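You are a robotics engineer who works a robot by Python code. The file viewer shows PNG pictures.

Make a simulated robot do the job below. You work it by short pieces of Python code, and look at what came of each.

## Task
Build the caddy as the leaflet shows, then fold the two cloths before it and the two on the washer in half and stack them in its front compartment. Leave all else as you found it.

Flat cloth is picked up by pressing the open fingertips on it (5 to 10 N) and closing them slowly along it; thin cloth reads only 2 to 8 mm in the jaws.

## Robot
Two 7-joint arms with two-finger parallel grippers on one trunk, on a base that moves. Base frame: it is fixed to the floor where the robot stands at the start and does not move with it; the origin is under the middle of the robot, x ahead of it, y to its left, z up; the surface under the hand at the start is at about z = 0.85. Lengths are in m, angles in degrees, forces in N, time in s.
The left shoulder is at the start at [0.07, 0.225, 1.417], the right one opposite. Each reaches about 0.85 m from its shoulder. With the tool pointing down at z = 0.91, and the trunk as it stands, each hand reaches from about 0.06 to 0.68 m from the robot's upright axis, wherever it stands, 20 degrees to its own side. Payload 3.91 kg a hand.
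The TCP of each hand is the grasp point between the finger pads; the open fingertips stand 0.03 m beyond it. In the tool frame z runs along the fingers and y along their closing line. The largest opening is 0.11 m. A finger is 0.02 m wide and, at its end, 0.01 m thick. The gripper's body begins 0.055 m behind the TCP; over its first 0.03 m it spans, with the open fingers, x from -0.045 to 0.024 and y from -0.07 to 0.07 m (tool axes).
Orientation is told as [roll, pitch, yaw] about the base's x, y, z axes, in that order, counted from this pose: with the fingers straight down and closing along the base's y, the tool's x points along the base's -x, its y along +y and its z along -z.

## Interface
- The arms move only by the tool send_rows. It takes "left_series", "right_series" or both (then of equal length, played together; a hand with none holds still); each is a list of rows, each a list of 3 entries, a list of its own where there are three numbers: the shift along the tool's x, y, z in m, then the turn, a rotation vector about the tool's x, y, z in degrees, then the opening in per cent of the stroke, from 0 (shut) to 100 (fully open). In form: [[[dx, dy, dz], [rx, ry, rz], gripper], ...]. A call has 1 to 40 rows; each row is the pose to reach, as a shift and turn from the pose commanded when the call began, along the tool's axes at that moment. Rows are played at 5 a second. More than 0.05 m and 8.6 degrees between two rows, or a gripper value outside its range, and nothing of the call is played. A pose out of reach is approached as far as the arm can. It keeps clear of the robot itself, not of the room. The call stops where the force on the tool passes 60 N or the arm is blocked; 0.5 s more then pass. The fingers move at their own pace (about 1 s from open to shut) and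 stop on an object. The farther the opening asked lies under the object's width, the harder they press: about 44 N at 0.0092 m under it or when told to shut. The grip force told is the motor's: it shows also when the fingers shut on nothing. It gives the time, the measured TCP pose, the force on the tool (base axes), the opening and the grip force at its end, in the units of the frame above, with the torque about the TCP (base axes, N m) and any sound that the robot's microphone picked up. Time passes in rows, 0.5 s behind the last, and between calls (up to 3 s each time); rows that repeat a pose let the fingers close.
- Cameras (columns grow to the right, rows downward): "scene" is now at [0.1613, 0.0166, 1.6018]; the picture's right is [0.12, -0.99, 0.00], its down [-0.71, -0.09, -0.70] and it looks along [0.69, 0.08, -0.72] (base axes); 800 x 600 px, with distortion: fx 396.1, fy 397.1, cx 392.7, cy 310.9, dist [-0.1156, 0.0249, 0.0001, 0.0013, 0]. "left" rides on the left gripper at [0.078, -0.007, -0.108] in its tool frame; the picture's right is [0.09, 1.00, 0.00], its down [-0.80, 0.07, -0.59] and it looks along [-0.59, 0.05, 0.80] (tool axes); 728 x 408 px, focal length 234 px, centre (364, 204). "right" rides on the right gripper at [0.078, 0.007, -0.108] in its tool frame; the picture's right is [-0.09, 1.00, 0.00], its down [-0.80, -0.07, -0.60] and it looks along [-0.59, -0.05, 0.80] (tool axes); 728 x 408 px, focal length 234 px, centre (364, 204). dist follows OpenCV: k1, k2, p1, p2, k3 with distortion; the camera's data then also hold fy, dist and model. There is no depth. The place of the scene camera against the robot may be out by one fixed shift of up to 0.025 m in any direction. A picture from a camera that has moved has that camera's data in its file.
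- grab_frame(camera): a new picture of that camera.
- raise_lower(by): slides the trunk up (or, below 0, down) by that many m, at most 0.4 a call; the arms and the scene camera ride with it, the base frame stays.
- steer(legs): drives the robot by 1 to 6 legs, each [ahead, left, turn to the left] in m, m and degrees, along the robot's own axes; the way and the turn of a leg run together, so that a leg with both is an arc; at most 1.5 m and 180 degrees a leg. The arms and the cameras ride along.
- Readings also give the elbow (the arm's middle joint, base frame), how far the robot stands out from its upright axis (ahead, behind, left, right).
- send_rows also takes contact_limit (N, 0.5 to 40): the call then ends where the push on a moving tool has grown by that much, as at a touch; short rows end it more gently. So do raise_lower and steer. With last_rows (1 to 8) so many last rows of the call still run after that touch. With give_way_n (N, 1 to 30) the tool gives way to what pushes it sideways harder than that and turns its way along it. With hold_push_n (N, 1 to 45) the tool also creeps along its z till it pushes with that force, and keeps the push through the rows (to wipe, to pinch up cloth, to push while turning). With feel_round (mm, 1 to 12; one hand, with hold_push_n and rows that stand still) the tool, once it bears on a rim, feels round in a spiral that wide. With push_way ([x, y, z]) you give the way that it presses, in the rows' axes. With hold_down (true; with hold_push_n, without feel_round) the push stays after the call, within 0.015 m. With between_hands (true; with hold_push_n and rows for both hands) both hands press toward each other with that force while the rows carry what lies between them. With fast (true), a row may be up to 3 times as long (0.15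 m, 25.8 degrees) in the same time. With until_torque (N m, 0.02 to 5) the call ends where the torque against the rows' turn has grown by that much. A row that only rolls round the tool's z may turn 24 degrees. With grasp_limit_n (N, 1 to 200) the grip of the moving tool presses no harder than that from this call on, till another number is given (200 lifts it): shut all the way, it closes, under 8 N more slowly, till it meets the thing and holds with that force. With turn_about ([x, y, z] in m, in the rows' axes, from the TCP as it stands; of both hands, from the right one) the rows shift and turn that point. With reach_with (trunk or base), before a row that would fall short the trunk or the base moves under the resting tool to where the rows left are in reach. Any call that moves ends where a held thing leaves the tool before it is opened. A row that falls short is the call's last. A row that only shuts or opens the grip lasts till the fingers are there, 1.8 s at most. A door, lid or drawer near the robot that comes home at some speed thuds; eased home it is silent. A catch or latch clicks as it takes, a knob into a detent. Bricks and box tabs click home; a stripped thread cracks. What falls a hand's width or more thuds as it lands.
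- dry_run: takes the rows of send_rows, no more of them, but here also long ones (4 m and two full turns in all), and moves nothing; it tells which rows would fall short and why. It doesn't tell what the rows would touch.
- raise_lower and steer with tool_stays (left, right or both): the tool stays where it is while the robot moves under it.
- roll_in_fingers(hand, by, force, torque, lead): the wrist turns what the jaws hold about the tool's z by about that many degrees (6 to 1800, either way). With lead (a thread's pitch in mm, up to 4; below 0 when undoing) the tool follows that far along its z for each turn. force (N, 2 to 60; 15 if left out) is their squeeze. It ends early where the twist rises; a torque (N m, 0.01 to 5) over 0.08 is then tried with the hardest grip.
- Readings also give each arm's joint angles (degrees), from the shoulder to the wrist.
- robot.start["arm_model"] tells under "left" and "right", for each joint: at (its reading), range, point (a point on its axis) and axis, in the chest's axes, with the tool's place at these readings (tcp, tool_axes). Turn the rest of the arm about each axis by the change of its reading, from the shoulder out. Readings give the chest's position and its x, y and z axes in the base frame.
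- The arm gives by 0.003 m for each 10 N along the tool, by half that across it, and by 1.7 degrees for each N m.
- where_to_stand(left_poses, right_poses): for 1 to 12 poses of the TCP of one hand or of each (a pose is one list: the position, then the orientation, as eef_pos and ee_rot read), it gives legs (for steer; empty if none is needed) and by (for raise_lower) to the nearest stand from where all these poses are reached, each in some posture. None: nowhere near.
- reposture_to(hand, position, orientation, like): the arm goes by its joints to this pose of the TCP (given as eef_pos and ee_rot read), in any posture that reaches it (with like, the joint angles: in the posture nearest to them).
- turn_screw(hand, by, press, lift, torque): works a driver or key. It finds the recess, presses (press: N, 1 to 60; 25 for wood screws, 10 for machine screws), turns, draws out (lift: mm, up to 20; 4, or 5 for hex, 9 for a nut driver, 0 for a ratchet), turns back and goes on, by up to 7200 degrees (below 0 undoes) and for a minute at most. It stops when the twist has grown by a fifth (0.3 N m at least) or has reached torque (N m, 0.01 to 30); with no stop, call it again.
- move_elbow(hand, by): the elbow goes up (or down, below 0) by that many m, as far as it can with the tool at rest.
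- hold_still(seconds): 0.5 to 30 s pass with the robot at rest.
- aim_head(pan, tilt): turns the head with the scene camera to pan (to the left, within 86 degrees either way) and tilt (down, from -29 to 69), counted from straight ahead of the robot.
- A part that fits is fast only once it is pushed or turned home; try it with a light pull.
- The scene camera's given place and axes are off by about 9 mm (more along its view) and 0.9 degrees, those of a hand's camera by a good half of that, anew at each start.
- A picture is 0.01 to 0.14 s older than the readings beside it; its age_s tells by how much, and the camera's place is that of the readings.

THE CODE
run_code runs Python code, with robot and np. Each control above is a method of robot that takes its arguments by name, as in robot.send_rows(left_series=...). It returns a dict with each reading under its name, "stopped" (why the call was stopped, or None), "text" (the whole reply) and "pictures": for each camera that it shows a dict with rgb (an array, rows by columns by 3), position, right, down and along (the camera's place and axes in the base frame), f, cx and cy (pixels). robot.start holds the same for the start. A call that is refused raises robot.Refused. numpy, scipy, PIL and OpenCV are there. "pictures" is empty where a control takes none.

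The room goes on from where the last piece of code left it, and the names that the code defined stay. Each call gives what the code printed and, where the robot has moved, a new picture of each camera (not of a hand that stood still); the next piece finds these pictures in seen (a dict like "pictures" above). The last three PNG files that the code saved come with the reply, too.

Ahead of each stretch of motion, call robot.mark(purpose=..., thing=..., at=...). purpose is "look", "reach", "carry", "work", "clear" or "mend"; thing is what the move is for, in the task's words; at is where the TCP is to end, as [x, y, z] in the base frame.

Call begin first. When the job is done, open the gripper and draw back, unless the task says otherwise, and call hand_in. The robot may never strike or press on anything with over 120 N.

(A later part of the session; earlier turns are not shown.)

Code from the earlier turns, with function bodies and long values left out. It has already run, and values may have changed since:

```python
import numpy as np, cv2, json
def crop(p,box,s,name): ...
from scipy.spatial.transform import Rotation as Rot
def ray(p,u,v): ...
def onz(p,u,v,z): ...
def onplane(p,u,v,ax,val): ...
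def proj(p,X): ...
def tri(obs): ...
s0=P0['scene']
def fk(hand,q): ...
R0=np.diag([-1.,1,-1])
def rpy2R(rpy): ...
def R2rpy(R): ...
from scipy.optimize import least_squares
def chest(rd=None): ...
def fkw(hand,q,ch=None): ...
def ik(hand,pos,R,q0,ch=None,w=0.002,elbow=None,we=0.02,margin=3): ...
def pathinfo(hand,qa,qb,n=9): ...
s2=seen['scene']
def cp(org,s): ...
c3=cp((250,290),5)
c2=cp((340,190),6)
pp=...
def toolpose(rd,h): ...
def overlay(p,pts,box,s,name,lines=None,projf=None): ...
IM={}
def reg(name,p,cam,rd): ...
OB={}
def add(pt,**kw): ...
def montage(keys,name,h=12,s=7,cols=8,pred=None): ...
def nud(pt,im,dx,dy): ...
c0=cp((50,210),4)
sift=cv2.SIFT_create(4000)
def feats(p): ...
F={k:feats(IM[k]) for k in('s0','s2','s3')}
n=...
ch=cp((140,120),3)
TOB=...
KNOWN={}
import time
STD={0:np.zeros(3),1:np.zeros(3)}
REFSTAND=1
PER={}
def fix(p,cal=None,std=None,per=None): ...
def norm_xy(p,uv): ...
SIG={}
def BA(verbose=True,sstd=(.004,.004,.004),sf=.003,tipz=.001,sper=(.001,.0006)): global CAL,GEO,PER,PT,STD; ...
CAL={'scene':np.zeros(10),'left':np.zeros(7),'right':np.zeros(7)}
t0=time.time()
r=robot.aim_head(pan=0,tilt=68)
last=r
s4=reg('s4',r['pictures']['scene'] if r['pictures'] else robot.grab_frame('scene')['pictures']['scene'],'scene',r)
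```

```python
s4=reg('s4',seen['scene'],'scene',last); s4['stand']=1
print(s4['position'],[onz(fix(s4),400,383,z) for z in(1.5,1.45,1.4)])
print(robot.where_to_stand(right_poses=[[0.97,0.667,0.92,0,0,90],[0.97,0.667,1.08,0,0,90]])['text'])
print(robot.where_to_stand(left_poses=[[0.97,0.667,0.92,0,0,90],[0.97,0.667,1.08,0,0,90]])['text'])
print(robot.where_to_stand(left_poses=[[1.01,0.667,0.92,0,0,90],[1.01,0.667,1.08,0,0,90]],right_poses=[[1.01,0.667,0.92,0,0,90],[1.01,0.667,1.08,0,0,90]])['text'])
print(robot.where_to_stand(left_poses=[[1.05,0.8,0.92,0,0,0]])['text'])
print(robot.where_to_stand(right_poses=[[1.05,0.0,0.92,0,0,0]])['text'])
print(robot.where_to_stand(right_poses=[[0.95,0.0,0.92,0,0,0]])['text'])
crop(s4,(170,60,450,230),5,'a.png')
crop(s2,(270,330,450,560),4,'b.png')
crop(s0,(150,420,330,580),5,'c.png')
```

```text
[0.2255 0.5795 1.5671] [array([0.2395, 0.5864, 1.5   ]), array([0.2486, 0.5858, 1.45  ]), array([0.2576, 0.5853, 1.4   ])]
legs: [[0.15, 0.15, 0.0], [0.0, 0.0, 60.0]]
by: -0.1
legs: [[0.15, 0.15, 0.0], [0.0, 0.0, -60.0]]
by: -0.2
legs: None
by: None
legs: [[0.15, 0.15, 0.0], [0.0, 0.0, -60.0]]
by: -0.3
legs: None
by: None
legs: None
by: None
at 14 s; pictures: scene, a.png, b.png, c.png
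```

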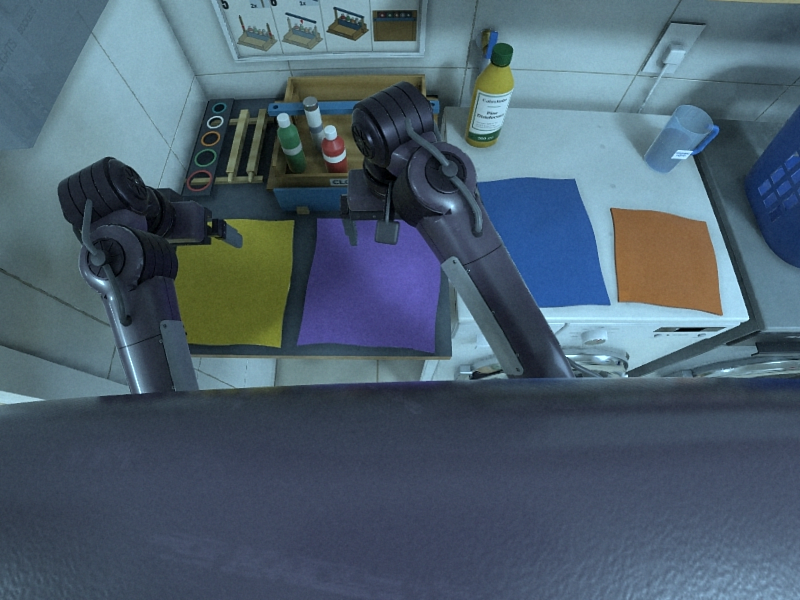

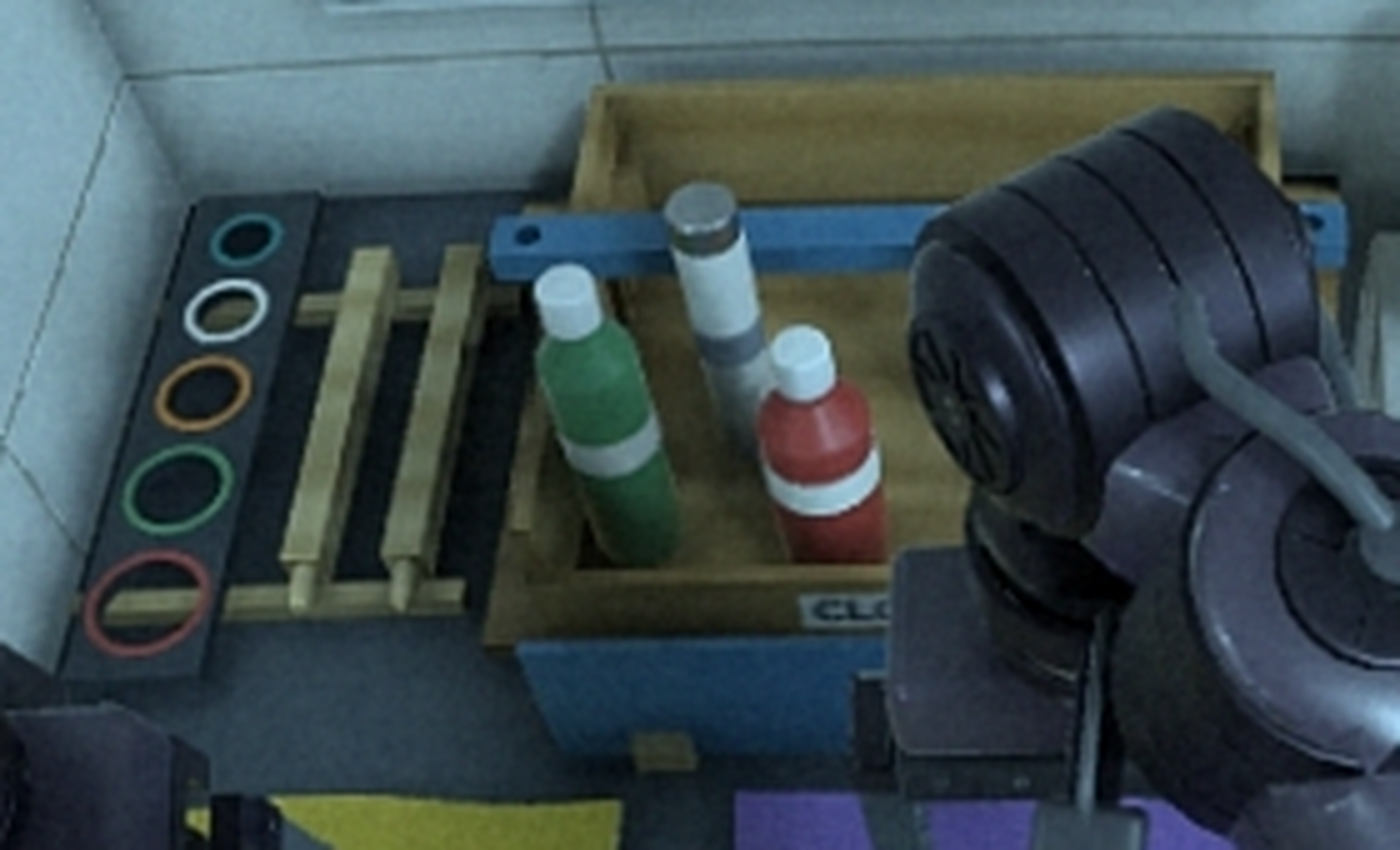

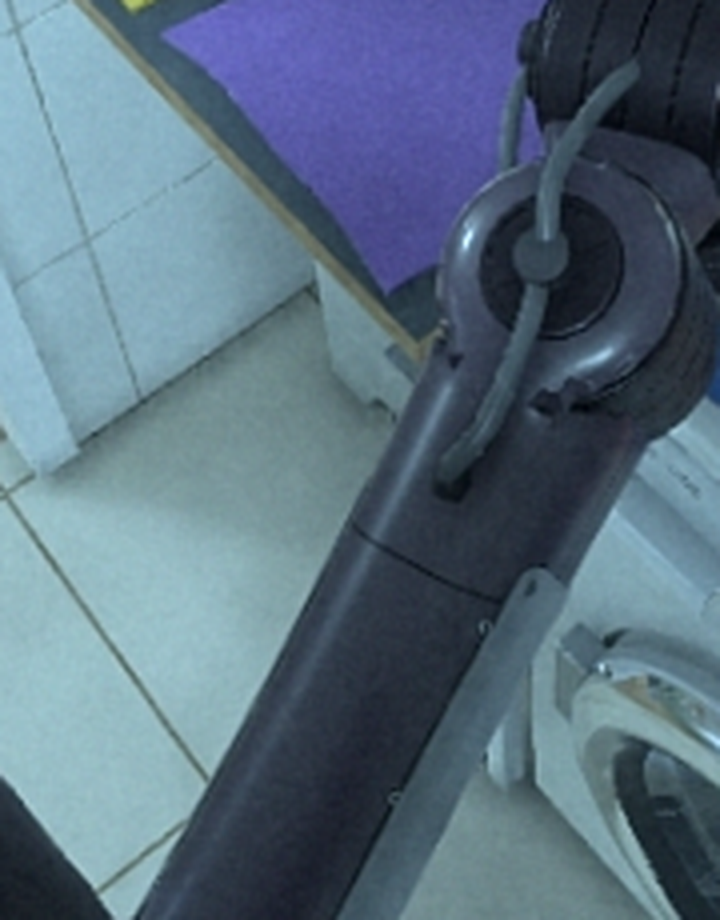

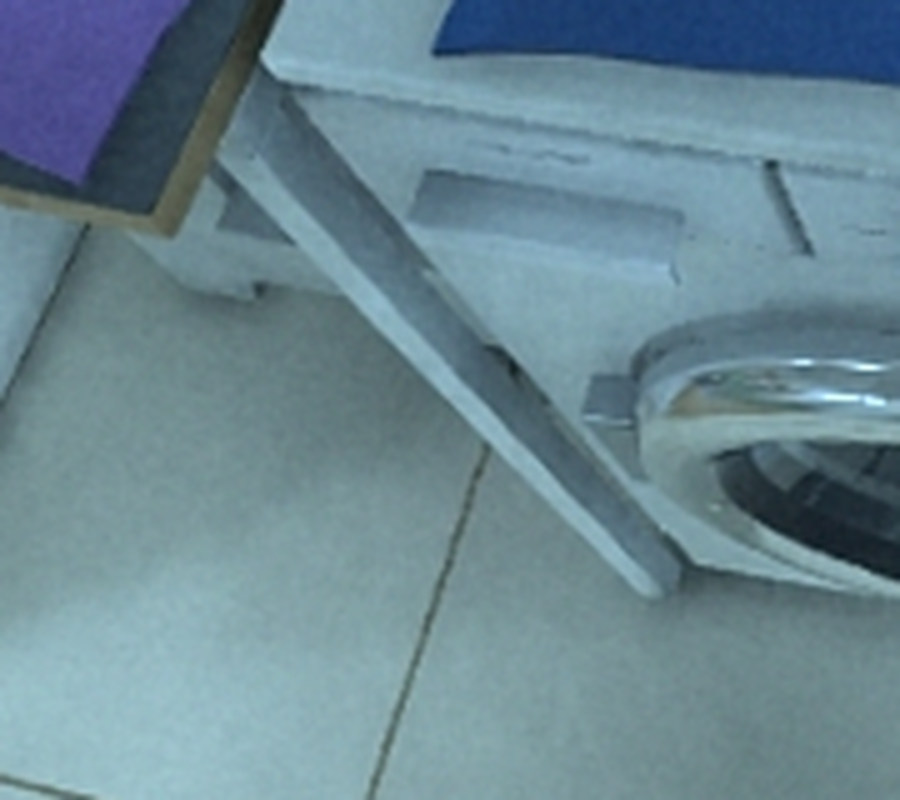

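```python
def T(**kw): return tri([(fix(IM[k]),*v) for k,v in kw.items()])
print('fuse front-near-top',T(s2=(246,52),s3=(41,189)))
print('fuse front-near-bot',T(s2=(270,150),s3=(157,347)))
print('fuse front-far-top',T(s2=(378,32),s3=(247,100)))
print('fuse front-far-bot',T(s2=(380,120),s3=(271,219)))
print('fuse back-near-top',T(s2=(234,46),s3=(3,185)))
print('shelf FL top',T(s0=(207,162),s2=(530,182),s3=(554,259)))
print('shelf BL top',T(s0=(231,140),s3=(545,197)))
print('corner',T(s2=(412,193),s3=(300,286),s4=(195,75)))
print('yellow bottle cap',T(s0=(282,215),s2=(569,254),s3=(574,313),s4=(503,49)))
print('leaflet BR',T(s0=(262,221),s2=(542,248),s3=(501,304)))
f4=fix(s4)
print('table edge',[onz(f4,u,v,.85) for u,v in[(190,353),(450,355),(443,107)]])
print('washer',[onz(f4,u,v,.85) for u,v in[(460,321),(749,319),(446,107)]])
f2=fix(IM['s2'])
print('floor',[onz(f2,u,v,0) for u,v in[(280,449),(290,442),(270,440),(348,402),(396,527),(352,420),(364,432)]])
print('doorframe',[onplane(f2,u,v,1,1.06) for u,v in[(280,449),(121,0),(100,0)]])
for cl,pts in dict(blue=[(479,182),(575,179),(609,304),(530,306)],orange=[(612,208),(705,222),(722,315),(618,301)],purple=[(317,218),(298,345),(434,353)],yellow=[(294,220),(281,347)]).items(): print(cl,[onz(f4,*p,.853)[:2] for p in pts])
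crop(IM['s3'],(0,60,330,400),3,'a.png')
```

```text
fuse front-near-top (array([0.5468, 1.022 , 1.4598]), [0.0056, 0.0056])
fuse front-near-bot (array([0.5361, 0.973 , 1.2576]), [0.006, 0.006])
fuse front-far-top (array([0.8529, 0.9509, 1.4638]), [0.0009, 0.0009])
fuse front-far-bot (array([0.8671, 0.9668, 1.2509]), [0.0049, 0.0049])
fuse back-near-top (array([0.535 , 1.052 , 1.4701]), [0.0045, 0.0045])
shelf FL top (array([0.8353, 0.473 , 1.2462]), [0.0027, 0.0035, 0.0008])
shelf BL top (array([0.9746, 0.4804, 1.2582]), [0.0246, 0.0246])
corner (array([1.0828, 1.0563, 0.9185]), [0.0006, 0.0023, 0.0018])
yellow bottle cap (array([0.917 , 0.3815, 1.0741]), [0.0028, 0.0012, 0.0015, 0.0028])
leaflet BR (array([1.0552, 0.5092, 0.9606]), [0.0007, 0.0018, 0.0012])
table edge [array([0.4158, 0.9707, 0.85  ]), array([0.406, 0.488, 0.85 ]), array([1.0149, 0.461 , 0.85  ])]
washer [array([0.4703, 0.4652, 0.85  ]), array([ 0.4619, -0.1256,  0.85  ]), array([1.0149, 0.4537, 0.85  ])]
floor [array([ 0.3014,  1.061 , -0.    ]), array([0.3532, 1.0601, 0.    ]), array([0.2906, 1.1288, 0.    ]), array([0.6741, 1.051 , 0.    ]), array([0.4566, 0.4819, 0.    ]), array([0.6273, 0.9616, 0.    ]), array([0.6285, 0.8771, 0.    ])]
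doorframe [array([0.3013, 1.06  , 0.0016]), array([0.3406, 1.06  , 1.5724]), array([0.3067, 1.06  , 1.5759])]
blue [array([0.7849, 0.3991]), array([0.7946, 0.1827]), array([0.4979, 0.1725]), array([0.4965, 0.3301])]
orange [array([0.7186, 0.1149]), array([ 0.6864, -0.0967]), array([ 0.4706, -0.064 ]), array([0.5038, 0.1526])]
purple [array([0.6999, 0.744 ]), array([0.4284, 0.7639]), array([0.4096, 0.5169])]
yellow [array([0.6968, 0.7922]), array([0.425 , 0.7953])]
at 14 s; pictures: a.png
```

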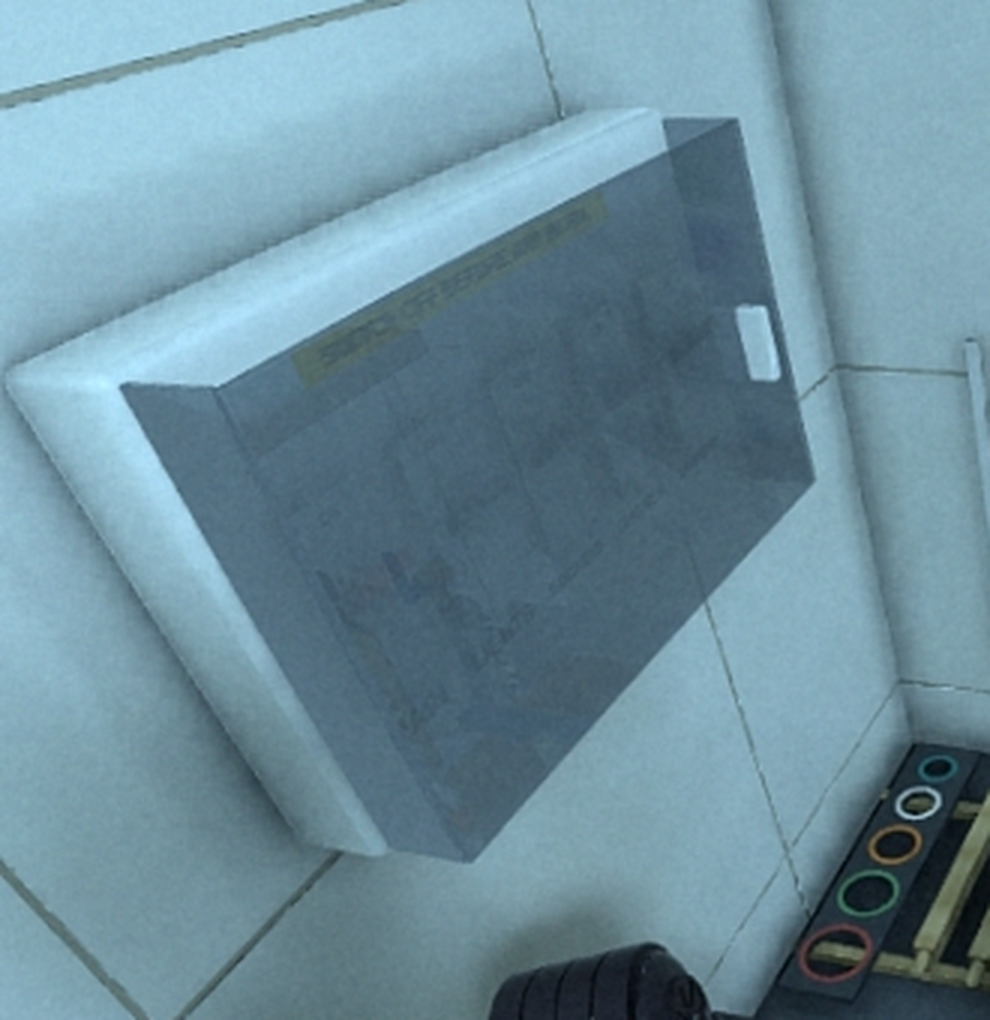

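```python
from scipy.spatial.transform import Slerp
from scipy.ndimage import gaussian_filter1d
def pose(h): return toolpose(last,h)
def Rz(a): return Rot.from_euler('z',a,degrees=True).as_matrix()
def Rx(a): return Rot.from_euler('x',a,degrees=True).as_matrix()
def Ry(a): return Rot.from_euler('y',a,degrees=True).as_matrix()
GR={'left':100.,'right':100.}
def gw(w): return float(np.clip(w/0.11*100,0,100))
def plan(h,wps,v=0.18,w=33,blend=0.02,n=None,start=None):
    """wps: (pos,R,grip) with None = keep. Returns smooth world poses, one per row"""
    p0,Rr=start or pose(h); P=[np.array(p0,float)];RR=[Rr];G=[GR[h]]
    for a in wps:
        a=list(a)+[None]*(3-len(a))
        P.append(P[-1] if a[0] is None else np.array(a[0],float));RR.append(RR[-1] if a[1] is None else a[1]);G.append(G[-1] if a[2] is None else a[2])
    d=[max(np.linalg.norm(P[i+1]-P[i])/v,np.degrees(Rot.from_matrix(RR[i].T@RR[i+1]).magnitude())/w,abs(G[i+1]-G[i])/150,1e-3) for i in range(len(P)-1)]
    t=np.concatenate([[0],np.cumsum(d)]);Tt=t[-1]; dt=0.005; sig=max(blend/v,0.02)
    tt=np.arange(-2*sig,Tt+2*sig+dt,dt); tc=np.clip(tt,0,Tt)
    Pp=np.stack([np.interp(tc,t,np.array(P)[:,k]) for k in range(3)],1)
    Q=Slerp(t,Rot.from_matrix(np.array(RR)))(tc).as_quat()
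    for i in range(1,len(Q)):
        if Q[i]@Q[i-1]<0: Q[i]=-Q[i]
    Pp=gaussian_filter1d(Pp,sig/dt,axis=0,mode='nearest',truncate=2);Q=gaussian_filter1d(Q,sig/dt,axis=0,mode='nearest',truncate=2)
    Gp=np.interp(tc,t,G)
    n=n or max(1,int(np.ceil((tt[-1]-tt[0])/0.2)))
    ii=np.round(np.linspace(0,len(tt)-1,n+1)[1:]).astype(int)
    out=[(Pp[i],Rot.from_quat(Q[i]).as_matrix(),float(Gp[i])) for i in ii]; out[-1]=(P[-1],RR[-1],G[-1])
    return out
def rows(h,path):
    p0,Rr=pose(h)
    return [[[float(x) for x in Rr.T@(p-p0)],[float(x) for x in Rot.from_matrix(Rr.T@R).as_rotvec(degrees=True)],float(g)] for p,R,g in path]
def brief(r,hs=('left','right')):
    s=f"t={r.get('clock')} stopped={r.get('stopped')}"
    for h in hs: s+=f"\n {h}: {r[h+'_eef_pos']} {r[h+'_ee_rot']} F={r[h+'_contact_force']} M={r[h+'_moment']} w={r[h+'_width']} g={r[h+'_gripper_force']} q={r[h+'_joint angles']} el={r[h+'_elbow']}"
    known=('clock','left_','right_','trunk travel','robot x','stands out','chest ','head pan')
    ex=[l for l in r['text'].split('\n') if not l.startswith(known)]
    print(s+('\n '+' | '.join(ex) if ex else ''))
def play(paths,quiet=False,**kw):
    global last
    n=max(len(p) for p in paths.values())
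    paths={h:list(p)+[p[-1]]*(n-len(p)) for h,p in paths.items()}
    for i in range(0,n,40):
        r=robot.send_rows(**{h+'_series':rows(h,p[i:i+40]) for h,p in paths.items()},**kw); last=r
        for h,p in paths.items(): GR[h]=p[i:i+40][-1][2]
        if r['stopped']: break
    if not quiet or r['stopped']: brief(r,tuple(paths))
    return r
def go(h,wps,v=0.18,w=33,blend=0.02,n=None,**kw): return play({h:plan(h,wps,v,w,blend,n)},**kw)
def dry(paths):
    n=max(len(p) for p in paths.values()); st=max(1,int(np.ceil(n/40)))
    paths={h:(list(p)+[p[-1]]*(n-len(p)))[::-1][::st][::-1] for h,p in paths.items()}
    print(robot.dry_run(**{h+'_series':rows(h,p) for h,p in paths.items()})['text'])
NSN=[10]; CURST=[1]
def snap(cam,name=None,r=None):
    r=r or last
    p=r['pictures'].get(cam) if r.get('pictures') else None
    if p is None: p=robot.grab_frame(camera=cam)['pictures'][cam]
    if name is None: NSN[0]+=1; name=cam[0]+str(NSN[0])
    q=reg(name,p,cam,r); q['stand']=CURST[0]; return name
BOX={'table':([0.40,0.47,0.8],[1.09,1.08,0.85]),'washer':([0.46,-0.75,0],[1.08,0.466,0.85]),'lwall':([0.3,1.058,0],[1.2,1.2,2.5]),'bwall':([1.056,-1,0.95],[1.2,1.2,2.5]),
 'fuse':([0.52,0.955,1.235],[0.88,1.07,1.48]),'shelf':([0.83,-1,1.215],[1.08,0.478,1.25]),'powder':([0.85,-1,1.25],[1.08,0.45,1.5]),'ybottle':([0.88,0.345,0.85],[0.955,0.42,1.08]),
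 'tray':([0.77,0.49,0.85],[1.05,0.85,0.925]),'bottles':([0.79,0.54,0.85],[0.91,0.815,1.0])}
def bdist(X,b): return np.linalg.norm(np.maximum(0,np.maximum(np.array(b[0])-X,X-np.array(b[1]))),axis=-1)
def spheres(p,R,pts):
    C=[];r=[]
    for a,b,ra in((pts[1],pts[3],.06),(pts[3],pts[4],.048),(pts[4],pts[5],.052),(pts[5],p-R[:,2]*.12,.048)):
        for t in np.linspace(0,1,6): C.append(a+(b-a)*t);r.append(ra)
    for x in(-.045,.024):
        for y in(-.07,0,.07):
            for z in(-.055,-.11): C.append(p+R@[x,y,z]);r.append(0)
    C.append(p+R@[.085,0,-.115]);r.append(.028)
    return np.array(C),np.array(r)
def clear(h,q,ch=None,p=None,R=None):
    pp_,RR,pts=fkw(h,q,ch); C,r=spheres(pp_ if p is None else p,RR if R is None else R,pts)
    return {k:float((bdist(C,b)-r).min()) for k,b in BOX.items()}
def sim(h,path,ch=None,q=None,every=3,thr=0.03):
    q=np.array(last[h+'_joint angles'] if q is None else q,float); worst={}
    for i,(p,R,*_) in enumerate(path):
        q,e,a,pts=ik(h,p,R,q,ch,margin=1.5); c=clear(h,q,ch)
        if i%every==0 or i==len(path)-1 or e>.002: print(i,p.round(3),q.round(),'el',pts[3].round(2),'ERR %.3f %.1f'%(e,a) if e>.002 or a>1 else '',{k:round(v,3) for k,v in c.items() if v<thr})
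    return q
def chat(x,y,hd,dz=0): return np.array([x,y,1.4164+dz])+Rz(hd)@[0.003,0,0],Rz(hd)
chB=chat(0.25,0.72,38,-0.08)
V=lambda yaw:Rz(yaw)@R0
A_=np.array
poses=[(A_([0.80,0.62,1.12]),V(0)),(A_([0.93,0.667,1.03]),V(88.6)),(A_([0.93,0.667,0.948]),V(88.6)),(A_([0.93,0.667,1.06]),V(88.6)),(A_([0.66,0.667,1.06]),V(88.6)),(A_([0.66,0.667,0.888]),V(88.6)),(A_([0.73,0.68,0.925]),V(88.6)),(A_([0.97,0.667,1.09]),V(88.6)),(A_([0.97,0.667,0.93]),V(88.6)),(A_([0.9,1.0,1.0]),Rx(15)@V(88.6)),(A_([0.9,1.01,0.88]),Rx(15)@V(88.6)),(A_([1.005,0.69,0.93]),Ry(-15)@V(-1.4))]
sim('right',poses,chB,q=[12,10,0,90,0,-100,30],every=1)
```

```text
0 [0.8  0.62 1.12] [  -0.    0.   32.  132.    0. -113.    6.] el [0.46 0.58 1.04] ERR 0.038 18.5 {}
1 [0.93  0.667 1.03 ] [  24.   12.   26.   88.   -1. -113.  -78.] el [0.6  0.61 1.08] ERR 0.005 2.0 {}
2 [0.93  0.667 0.948] [  21.   11.   26.   80.   -0. -104.  -78.] el [0.58 0.61 1.07]  {'bottles': 0.003}
3 [0.93  0.667 1.06 ] [  25.   13.   25.   91.    0. -113.  -79.] el [0.6  0.61 1.08] ERR 0.014 5.5 {}
4 [0.66  0.667 1.06 ] [ -22.   -6.   15.  142.    0. -113.  -67.] el [0.35 0.55 1.05] ERR 0.038 6.2 {}
5 [0.66  0.667 0.888] [-28.  -8.  15. 124.  -0. -95. -67.] el [0.32 0.54 1.06]  {}
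6 [0.73  0.68  0.925] [ -13.   -4.   19.  119.    0. -105.  -70.] el [0.4  0.57 1.04]  {'bottles': 0.0}
7 [0.97  0.667 1.09 ] [  34.   17.   23.   81.   -0. -113.  -79.] el [0.64 0.61 1.11] ERR 0.016 5.3 {'bwall': 0.01}
8 [0.97  0.667 0.93 ] [ 28.  15.  25.  67.   0. -98. -80.] el [0.62 0.61 1.09]  {'bwall': 0.015, 'bottles': 0.0}
9 [0.9 1.  1. ] [ 46.  -8.   9.  54.  10. -91. -62.] el [0.6  0.75 1.14]  {'lwall': 0.027, 'fuse': 0.003}
10 [0.9  1.01 0.88] [ 51.  -6.  14.  26.   5. -68. -61.] el [0.62 0.75 1.17]  {'lwall': 0.017}
11 [1.005 0.69  0.93 ] [ 36.   7.  23.  60.  54. -75. -39.] el [0.62 0.66 1.11]  {'bwall': 0.02, 'bottles': -0.009}
at 14 s; pictures: none, as the robot has not moved
```

```python
pR=plan('right',[([0.79,0.60,1.10],Ry(-18)@V(0),45)])
pL=plan('left',[([0.49,0.88,1.05],Ry(-15)@V(0),100)])
qR=sim('right',pR);qL=sim('left',pL)
dry({'right':pR,'left':pL})
for t in np.linspace(0,1,5):
    c=chat(0.10+0.135*t,0.578+0.162*t,32*t)
    qR=sim('right',[pR[-1]],c,qR,thr=.06);qL=sim('left',[pL[-1]],c,qL,thr=.06)
```

```text
0 [0.547 0.586 1.058] [  14.   -9.  -30.   95.   -3. -112.   34.] el [0.25 0.41 1.13]  {}
3 [0.634 0.591 1.073] [  26.  -11.  -27.   82.   -4. -104.   32.] el [0.31 0.42 1.16]  {}
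6 [0.732 0.597 1.09 ] [ 41. -13. -24.  61.  -4. -91.  31.] el [0.37 0.43 1.21]  {}
9 [0.79 0.6  1.1 ] [ 53. -16. -22.  43.  -3. -81.  30.] el [0.41 0.44 1.26]  {}
0 [0.537 0.886 1.05 ] [ -6.  -7.  16. 120.   7. -95. -24.] el [0.16 0.77 1.12]  {'fuse': 0.028}
3 [0.49 0.88 1.05] [-14.  -8.  16. 127.   7. -97. -24.] el [0.12 0.77 1.12]  {}
every row is in reach
0 [0.79 0.6  1.1 ] [ 53. -16. -22.  42.  -3. -80.  30.] el [0.41 0.44 1.26]  {}
0 [0.49 0.88 1.05] [-14.  -8.  16. 126.   7. -97. -24.] el [0.12 0.76 1.12]  {'fuse': 0.057}
0 [0.79 0.6  1.1 ] [ 35.  -3. -16.  74.  -4. -92.  28.] el [0.42 0.45 1.18]  {}
0 [0.49 0.88 1.05] [-18.  -1.  -2. 128.   5. -96. -11.] el [0.1  0.83 1.13]  {'fuse': 0.057}
0 [0.79 0.6  1.1 ] [ 21.   4.  -4.  95.  -5. -99.  24.] el [0.42 0.48 1.14]  {}
0 [0.49 0.88 1.05] [-17.   7. -19. 129.   3. -96.   1.] el [0.1  0.9  1.13]  {'fuse': 0.057}
0 [0.79 0.6  1.1 ] [   7.    5.   11.  112.   -5. -102.   17.] el [0.42 0.52 1.12]  {}
0 [0.49 0.88 1.05] [-12.  13. -35. 128.   1. -96.  13.] el [0.11 0.96 1.13]  {'fuse': 0.057}
0 [0.79 0.6  1.1 ] [  -4.   -2.   30.  125.   -4. -102.    6.] el [0.41 0.58 1.12]  {}
0 [0.49 0.88 1.05] [ -6.  16. -51. 127.  -2. -97.  23.] el [0.12 1.01 1.12]  {'fuse': 0.057}
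at 14 s; pictures: scene
```

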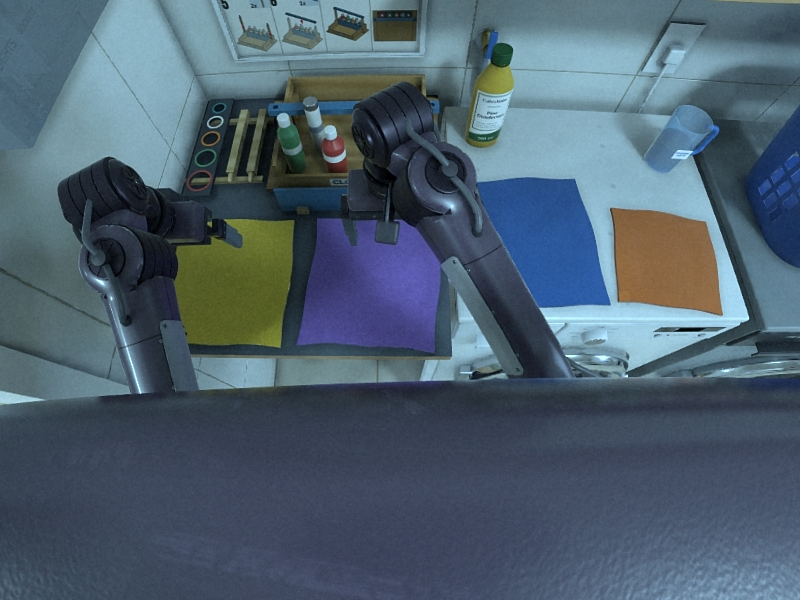

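```python
robot.mark(purpose="reach",thing="caddy handle",at=[0.79,0.60,1.10])
pR=plan('right',[([0.79,0.60,1.10],Ry(-18)@V(0),100)])
play({'right':pR,'left':pL})
snap('right','r5')
# one leg: an arc that ends at (0.235,0.74), heading 32
th=np.radians(32.1); d=Rz(0.1)[:2,:2]@A_([0.235-0.0998,0.74-0.5776])
M=A_([[np.sin(th),-(1-np.cos(th))],[1-np.cos(th),np.sin(th)]])/th
leg=np.linalg.solve(M,d); print(leg)
```

```text
t=14.7 stopped=stopped in row 2 (right hand): the arm was blocked (arm near the robot's body); the commanded pose is now the measured one
 right: [0.5439, 0.5857, 1.058] [-0.1, 0.1, -0.2] F=[0.3, 0.4, 1.7] M=[-0.08, 0.05, -0.07] w=0.1099 g=0.2 q=[12.4, -8.6, -30.1, 97.1, -3.1, -112.1, 34.0] el=[0.249, 0.408, 1.132]
 left: [0.541, 0.8867, 1.0505] [0.0, -18.1, -0.1] F=[-0.4, 0.0, 1.0] M=[-0.01, 0.04, 0.08] w=0.1099 g=0.1 q=[-6.7, -4.7, 13.0, 119.8, 14.8, -94.6, -28.3] el=[0.155, 0.784, 1.117]
 left joints allow a turn about the tool's z of: [60.0, -10.0] | right joints allow a turn about the tool's z of: [160.0, 0.0] | stops so far: 1 | stopped in row 2 (right hand): the arm was blocked (arm near the robot's body); the commanded pose is now the measured one
[0.1769 0.1206]
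at 15 s; pictures: scene
```

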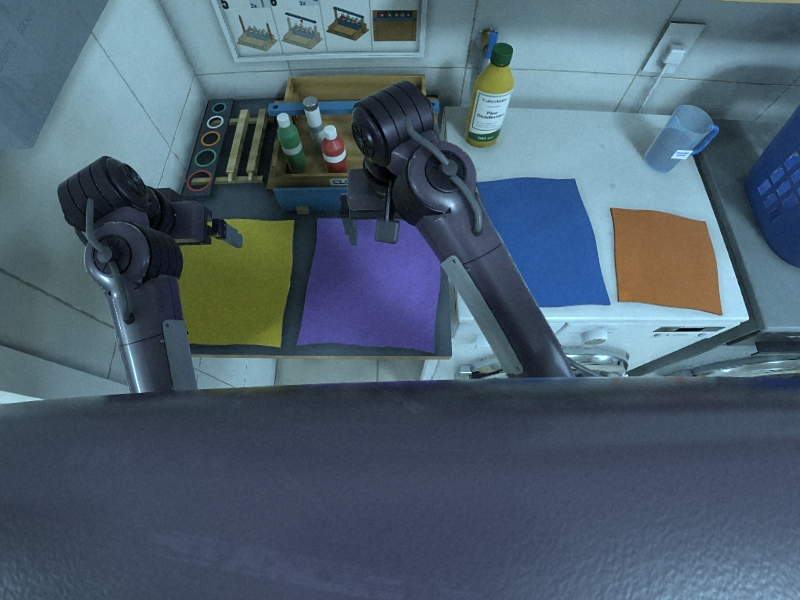

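```python
pR=plan('right',[([0.60,0.515,1.065],Ry(-7)@V(0),100),([0.79,0.53,1.09],Ry(-18)@V(0),100)],blend=0.03)
pL=plan('left',[([0.49,0.88,1.05],Ry(-15)@V(0),100)])
sim('right',pR,every=2)
dry({'right':pR,'left':pL})
robot.mark(purpose="reach",thing="caddy handle",at=[0.79,0.53,1.09])
r=play({'right':pR,'left':pL})
snap('right','r5')
```

```text
0 [0.545 0.584 1.058] [  13.   -9.  -30.   96.   -3. -112.   34.] el [0.25 0.41 1.13]  {}
2 [0.57  0.554 1.061] [  14.   -7.  -26.   97.   -4. -110.   31.] el [0.26 0.4  1.13]  {}
4 [0.619 0.52  1.068] [  18.   -5.  -21.   93.   -6. -105.   27.] el [0.28 0.39 1.14]  {}
6 [0.683 0.522 1.076] [ 28.  -7. -19.  81.  -6. -98.  26.] el [0.32 0.39 1.16]  {}
8 [0.75  0.527 1.085] [ 39.  -8. -18.  66.  -5. -90.  25.] el [0.37 0.4  1.2 ]  {}
10 [0.788 0.53  1.09 ] [ 46.  -9. -18.  54.  -5. -84.  24.] el [0.39 0.4  1.23]  {}
11 [0.79 0.53 1.09] [ 46.  -9. -18.  53.  -5. -83.  24.] el [0.4  0.41 1.23]  {}
every row is in reach
t=18.0 stopped=None
 right: [0.7884, 0.5293, 1.0899] [-0.2, -18.0, 0.1] F=[0.7, -0.9, -1.0] M=[0.05, -0.04, 0.16] w=0.1099 g=0.1 q=[44.8, -8.8, -18.0, 56.6, -4.1, -84.5, 23.7] el=[0.391, 0.404, 1.221]
 left: [0.4902, 0.8799, 1.0501] [0.0, -15.0, 0.0] F=[0.3, -0.4, -0.2] M=[0.0, 0.05, 0.04] w=0.1099 g=0.0 q=[-15.3, -5.1, 12.3, 127.6, 14.7, -97.0, -27.6] el=[0.11, 0.781, 1.123]
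 left joints allow a turn about the tool's z of: [40.0, 0.0] | right joints allow a turn about the tool's z of: [110.0, -330.0] | stops so far: 1
at 18 s; pictures: scene, right, left
```

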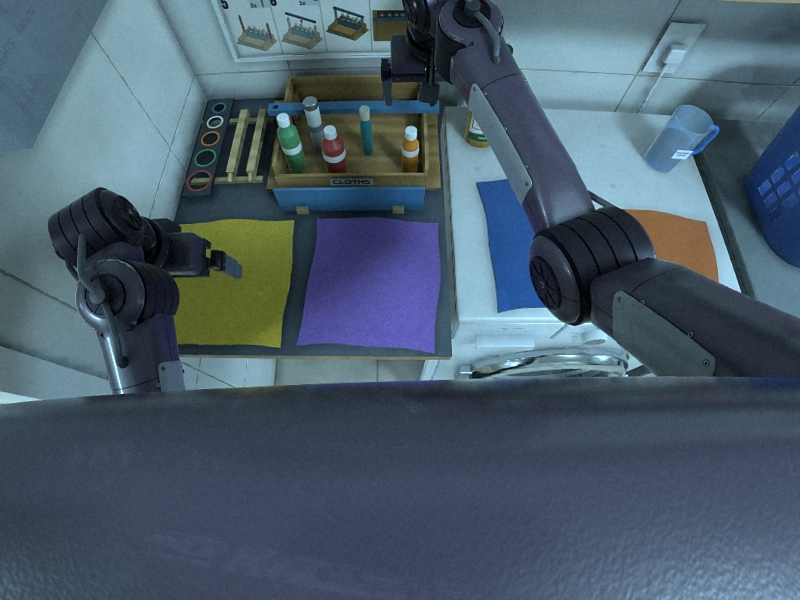

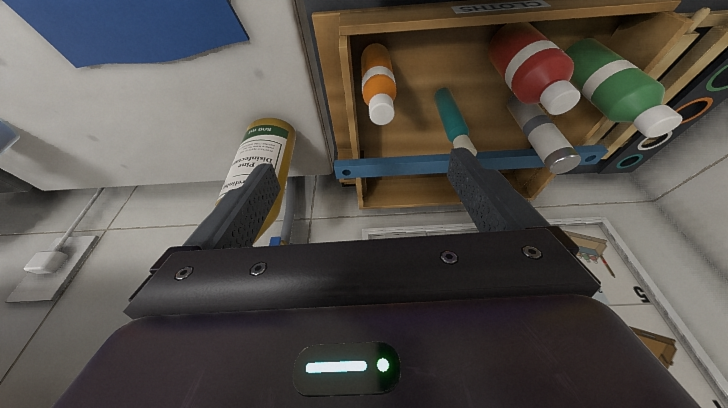

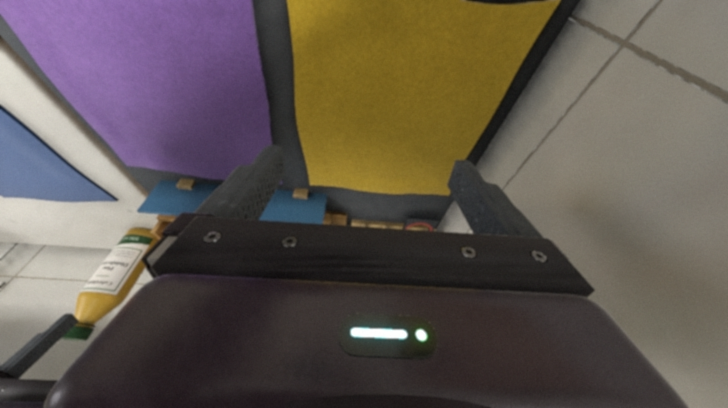

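```python
snap('scene','s5'); snap('left','l5')
robot.mark(purpose="reach",thing="caddy handle",at=[0.79,0.53,1.09])
r=robot.steer(legs=[[0.15,0.145,30]],tool_stays='both'); last=r; brief(r); print(r['robot x, y, heading'],r['stands out'],r['chest position'])
r=robot.aim_head(pan=-32,tilt=50); last=r
```

```text
t=18.7 stopped=None
 left: [0.4894, 0.8804, 1.0503] [0.0, -15.0, 0.3] F=[0.3, -0.9, -0.3] M=[0.05, -0.05, 0.09] w=0.1099 g=0.0 q=[-15.6, -4.8, 11.6, 127.8, 14.7, -96.9, -26.9] el=[0.109, 0.784, 1.123]
 right: [0.788, 0.5295, 1.09] [-0.3, -18.0, 0.4] F=[0.7, 0.0, -0.4] M=[-0.03, 0.04, 0.1] w=0.1099 g=0.1 q=[44.1, -8.3, -17.6, 58.0, -4.3, -85.0, 23.4] el=[0.391, 0.404, 1.217]
 stops so far: 1 | cut short: leg 1
[0.1014, 0.5782, -0.2] [0.71, 0.26, 0.37, 0.29] [0.1062, 0.5813, 1.4167]
at 20 s; pictures: scene
```

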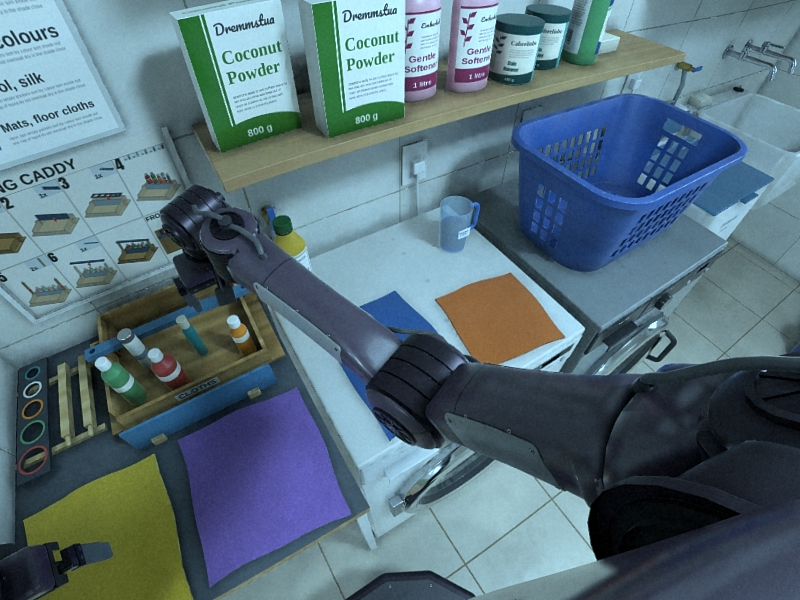

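```python
snap('scene','s6')
print(last['text'])
f6=fix(IM['s6']); print([onz(f6,u,v,z)[:2]-[0.1014,0.5782] for z in(0.2,0.3) for u,v in[(350,597),(385,574),(430,571),(470,595)]])
for tg,R in [([0.49,0.70,1.05],Ry(-15)@V(0)),([0.45,0.62,1.05],Rz(-30)@Ry(-15)@V(0)),([0.50,0.80,1.05],Rz(-10)@Ry(-15)@V(0))]:
    p=plan('left',[(tg,R,100)]); sim('left',p,every=30); dry({'left':p})
```

```text
clock: 20.1
left_eef_pos: [0.4891, 0.8799, 1.0505]
left_ee_rot: [0.0, -15.0, 0.3]
left_contact_force: [0.3, -0.8, -0.6]
left_moment: [0.03, 0.0, 0.1]
left_width: 0.1099
left_gripper_force: 0.1
left_joint angles: [-15.6, -4.8, 11.6, 127.8, 14.7, -96.9, -26.9]
left_elbow: [0.109, 0.783, 1.123]
right_eef_pos: [0.7878, 0.5287, 1.0902]
right_ee_rot: [-0.2, -18.0, 0.4]
right_contact_force: [1.0, 0.6, -1.2]
right_moment: [-0.09, 0.05, 0.05]
right_width: 0.1099
right_gripper_force: 0.2
right_joint angles: [44.1, -8.3, -17.6, 57.9, -4.3, -85.0, 23.4]
right_elbow: [0.391, 0.404, 1.217]
trunk travel left (down, up): [-0.912, 0.028]
robot x, y, heading: [0.1014, 0.5782, -0.2]
stands out: [0.71, 0.26, 0.37, 0.29]
chest position: [0.1058, 0.5806, 1.4166]
chest axes: [[1.0, 0.0018, -0.0036], [-0.0018, 1.0, -0.0007], [0.0036, 0.0007, 1.0]]
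head pan, tilt: [-32.1, 50.0]
stops so far: 1
[array([0.2536, 0.0509]), array([ 0.2514, -0.069 ]), array([ 0.1852, -0.1878]), array([ 0.068 , -0.2493]), array([0.2466, 0.0432]), array([ 0.2445, -0.0681]), array([ 0.1832, -0.1782]), array([ 0.0744, -0.2353])]
0 [0.489 0.876 1.05 ] [-15.  -5.  11. 127.  15. -97. -26.] el [0.11 0.78 1.12]  {}
7 [0.49 0.7  1.05] [ -8.  16. -29. 125.  15. -98.  18.] el [0.15 0.88 1.13]  {}
left hand would fall short: row 2, 3, 4, 5, 6, 7, 8 (row 2: the arm would meet the robot's body; short by 0.02 m and 0.0 degrees; another posture of the arm reaches the last pose; with reach_with the robot looks for a place from which the rows are in reach)
0 [0.488 0.875 1.05 ] [-15.  -5.  11. 127.  15. -97. -27.] el [0.11 0.78 1.12]  {}
9 [0.45 0.62 1.05] [-11.  11. -36. 126.   6. -96.   1.] el [0.13 0.85 1.12]  {}
left hand would fall short: row 4, 5, 6, 7, 8, 9, 10 (row 4: the arm would meet the robot's body; short by 0.011 m and 1.0 degrees; another posture of the arm reaches the last pose; with reach_with the robot looks for a place from which the rows are in reach)
0 [0.49  0.876 1.05 ] [-15.  -5.  11. 127.  15. -97. -27.] el [0.11 0.78 1.12]  {}
4 [0.5  0.8  1.05] [-15.  -0.  -2. 127.  12. -97. -21.] el [0.11 0.8  1.12]  {}
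every row is in reach
at 20 s; pictures: scene
```

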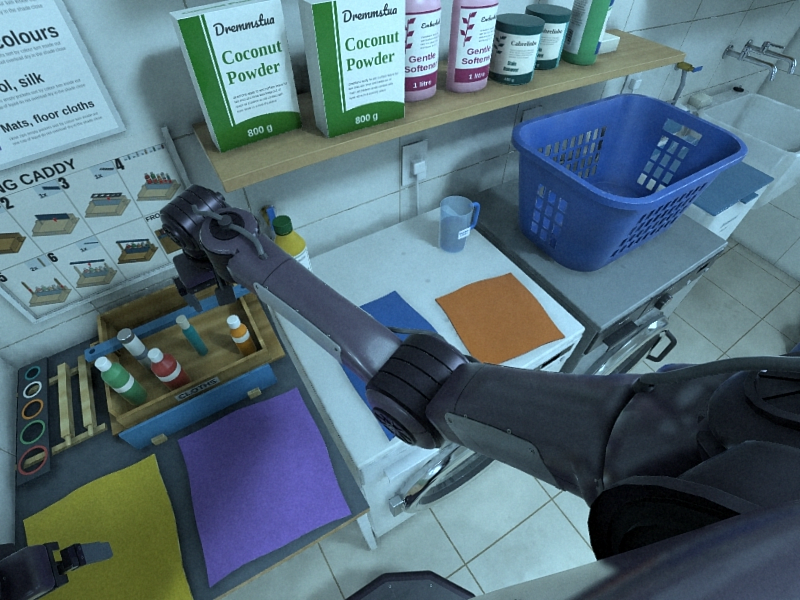

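```python
def base(): return np.array(last['robot x, y, heading'])
def asif(pr,b):
    """pose that, from the present stand, equals world pose pr seen from stand b"""
    b0=base(); D=Rz(b0[2]-b[2]); p=D@(pr[0]-[b[0],b[1],0])+[b0[0],b0[1],0]; return (p,D@pr[1])+tuple(pr[2:])
b0=base(); b1=A_([0.235,0.735,30])
for tg,R in [([0.50,0.88,1.04],Rx(15)@Ry(-15)@V(0)),([0.52,0.90,1.03],Rx(20)@Ry(-15)@V(0))]:
    p=plan('left',[(tg,R,100)])
    p+= [asif(p[-1],b0+(b1-b0)*t) for t in np.linspace(0,1,16)[1:]]
    dry({'left':p})
    q=None
    for t in np.linspace(0,1,4): q=sim('left',[(A_(tg),R)],chat(*(b0+(b1-b0)*t)),q,thr=.07)
pr=pose('right')+(100,)
dry({'right':[asif(pr,b0+(b1-b0)*t) for t in np.linspace(0,1,16)[1:]]})
```

```text
every row is in reach
0 [0.5  0.88 1.04] [-17.  21.  -5. 124.  16. -93.  -4.] el [0.11 0.91 1.14]  {}
0 [0.5  0.88 1.04] [ -7.  29. -29. 125.  11. -97.  14.] el [0.14 0.99 1.15]  {}
0 [0.5  0.88 1.04] [   5.   28.  -52.  124.    4. -101.   29.] el [0.17 1.05 1.15]  {'lwall': 0.041}
0 [0.5  0.88 1.04] [  14.   22.  -70.  122.   -2. -104.   40.] el [0.2  1.08 1.14]  {'lwall': 0.01}
every row is in reach
0 [0.52 0.9  1.03] [-13.  27.  -9. 119.  18. -92.  -2.] el [0.13 0.93 1.15]  {}
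0 [0.52 0.9  1.03] [ -1.  33. -34. 120.  13. -96.  14.] el [0.16 1.01 1.16]  {'lwall': 0.065}
0 [0.52 0.9  1.03] [  11.   30.  -56.  120.    6. -100.   28.] el [0.19 1.06 1.16]  {'lwall': 0.022}
0 [0.52 0.9  1.03] [  19.   22.  -73.  118.    1. -104.   38.] el [0.22 1.09 1.15]  {'lwall': -0.01}
every row is in reach
at 20 s; pictures: scene
```

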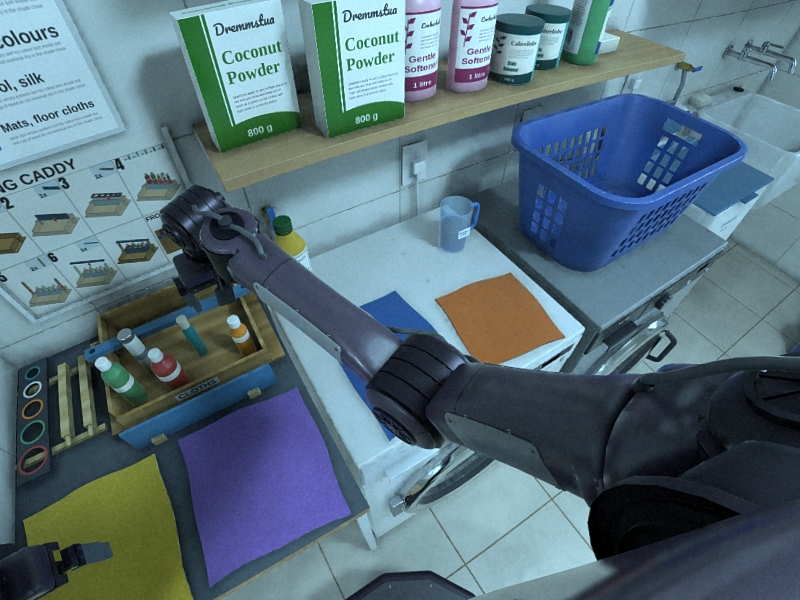

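```python
for tg,R in [([0.49,0.87,1.04],Rx(5)@Ry(-15)@V(0)),([0.49,0.87,1.04],Rx(8)@Ry(-15)@V(0))]:
    p=plan('left',[(tg,R,100)])
    p+= [asif(p[-1],b0+(b1-b0)*t) for t in np.linspace(0,1,16)[1:]]
    dry({'left':p})
    q=None
    for t in np.linspace(0,1,4): q=sim('left',[(A_(tg),R)],chat(*(b0+(b1-b0)*t)),q,thr=.09)
```

```text
every row is in reach
0 [0.49 0.87 1.04] [-18.   3.   5. 126.  15. -93. -19.] el [0.1  0.82 1.13]  {'fuse': 0.077}
0 [0.49 0.87 1.04] [-17.  15. -18. 128.  13. -94.  -1.] el [0.1  0.92 1.13]  {'fuse': 0.077}
0 [0.49 0.87 1.04] [ -7.  22. -41. 128.   9. -96.  16.] el [0.13 1.   1.13]  {'lwall': 0.082, 'fuse': 0.077}
0 [0.49 0.87 1.04] [  3.  22. -61. 126.   3. -98.  30.] el [0.16 1.06 1.13]  {'lwall': 0.038, 'fuse': 0.077}
every row is in reach
0 [0.49 0.87 1.04] [-19.   9.   2. 126.  15. -93. -14.] el [0.09 0.85 1.13]  {'fuse': 0.077}
0 [0.49 0.87 1.04] [-14.  21. -22. 128.  13. -95.   5.] el [0.11 0.95 1.14]  {'fuse': 0.077}
0 [0.49 0.87 1.04] [ -4.  25. -45. 127.   7. -97.  22.] el [0.14 1.02 1.14]  {'lwall': 0.068, 'fuse': 0.077}
0 [0.49 0.87 1.04] [   6.   22.  -65.  125.    1. -100.   35.] el [0.17 1.07 1.14]  {'lwall': 0.028, 'fuse': 0.077}
at 20 s; pictures: scene
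```

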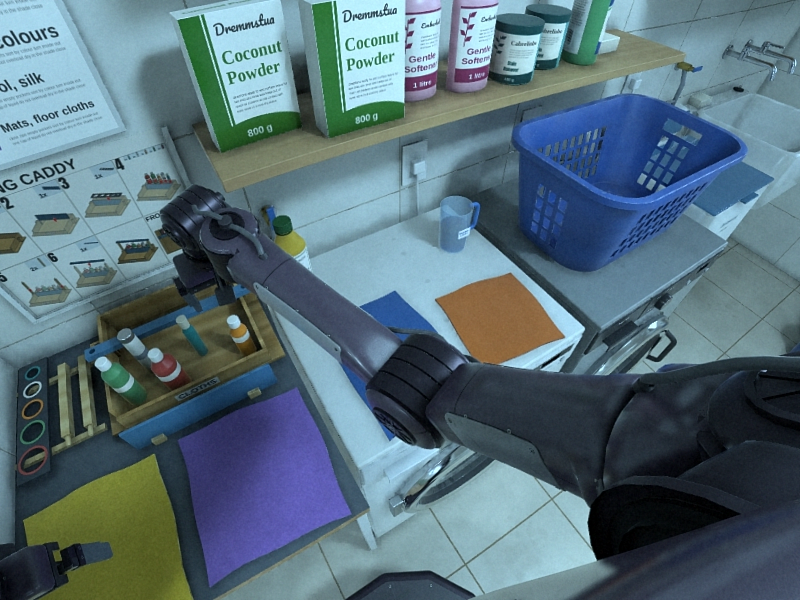

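```python
robot.mark(purpose="reach",thing="caddy handle",at=[0.79,0.53,1.09])
go('left',[([0.49,0.865,1.04],Rx(5)@Ry(-15)@V(0),100)])
r=robot.steer(legs=[[0.15,0.135,30]],tool_stays='both'); last=r; brief(r); print(r['robot x, y, heading'],r['stands out'],r['chest position'])
```

```text
t=21.3 stopped=None
 left: [0.4902, 0.8647, 1.0398] [5.4, -15.0, -1.4] F=[0.8, -0.2, 0.3] M=[-0.1, 0.16, 0.21] w=0.1099 g=0.0 q=[-19.1, 5.5, 2.4, 127.5, 14.8, -93.3, -15.2] el=[0.091, 0.834, 1.128]
 left joints allow a turn about the tool's z of: [140.0, -220.0] | stops so far: 1
t=23.8 stopped=None
 left: [0.4883, 0.8669, 1.0406] [5.4, -14.8, -1.1] F=[-0.1, -0.4, 0.4] M=[0.07, 0.05, 0.08] w=0.1099 g=0.1 q=[-14.1, 19.1, -25.2, 128.6, 11.9, -94.8, 6.1] el=[0.104, 0.953, 1.135]
 right: [0.787, 0.5314, 1.0906] [-0.1, -18.1, 0.5] F=[0.0, 1.0, -0.8] M=[-0.05, 0.06, 0.11] w=0.1099 g=0.0 q=[21.1, 3.1, -0.4, 93.1, -6.0, -96.3, 17.5] el=[0.398, 0.448, 1.145]
 stops so far: 1 | cut short: leg 1
[0.1584, 0.6442, 12.4] [0.62, 0.26, 0.39, 0.32] [0.1583, 0.6418, 1.4167]
at 24 s; pictures: scene, left
```

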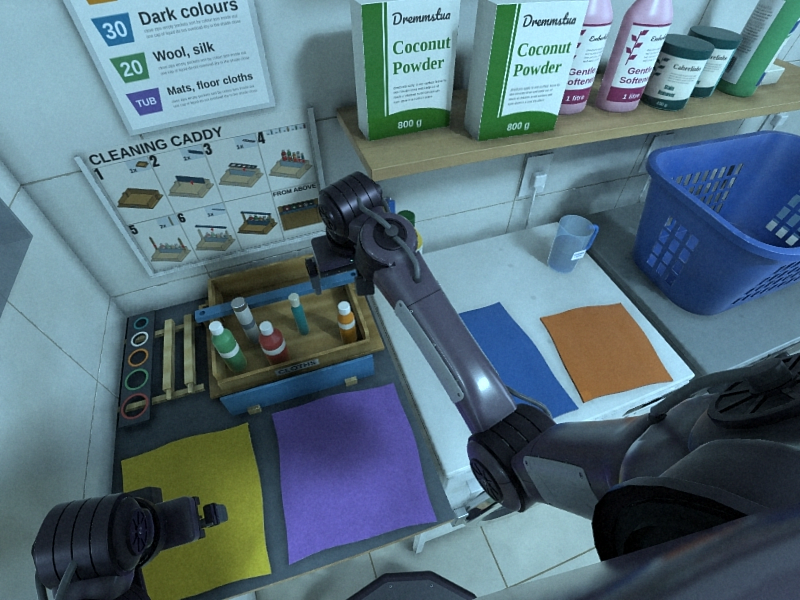

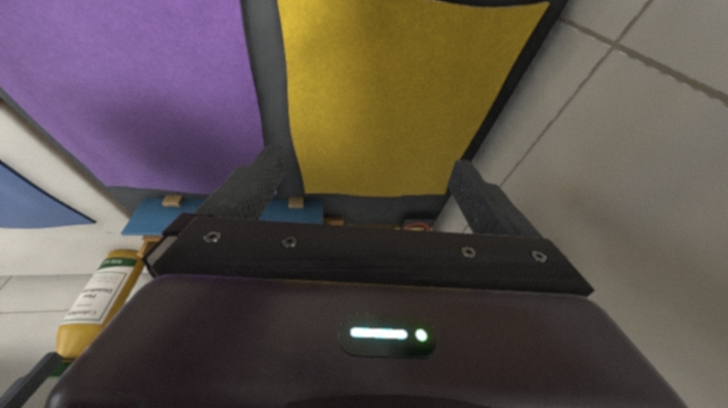

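```python
CURST[0]=2; STD[2]=np.zeros(3); snap('scene','s7')
b1=A_([0.235,0.735,30])
tg=asif((A_([0.50,0.88,1.04]),Rx(5)@Ry(-15)@V(0),100),b1); print(tg[0],R2rpy(tg[1]))
p=plan('left',[tg]); sim('left',p); dry({'left':p})
def leg_to(b):
    b0=base(); th=np.radians(b[2]-b0[2]); d=Rz(-b0[2])[:2,:2]@(A_(b[:2])-b0[:2])
    if abs(th)>1e-3: d=np.linalg.solve(A_([[np.sin(th),-(1-np.cos(th))],[1-np.cos(th),np.sin(th)]])/th,d)
    return [float(d[0]),float(d[1]),float(np.degrees(th))]
print(leg_to(b1))
```

```text
[0.4548 0.7023 1.04  ] [  5.1754 -14.9416 -18.9378]
0 [0.487 0.862 1.041] [-14.  18. -25. 128.  12. -95.   5.] el [0.11 0.95 1.13]  {}
3 [0.468 0.767 1.04 ] [ -6.  23. -45. 128.   7. -96.  19.] el [0.14 0.97 1.14]  {}
6 [0.455 0.702 1.04 ] [  1.  20. -57. 125.   4. -97.  25.] el [0.17 0.96 1.13]  {}
every row is in reach
[0.10466251975607199, 0.05717909916702112, 17.6]
at 24 s; pictures: scene
```

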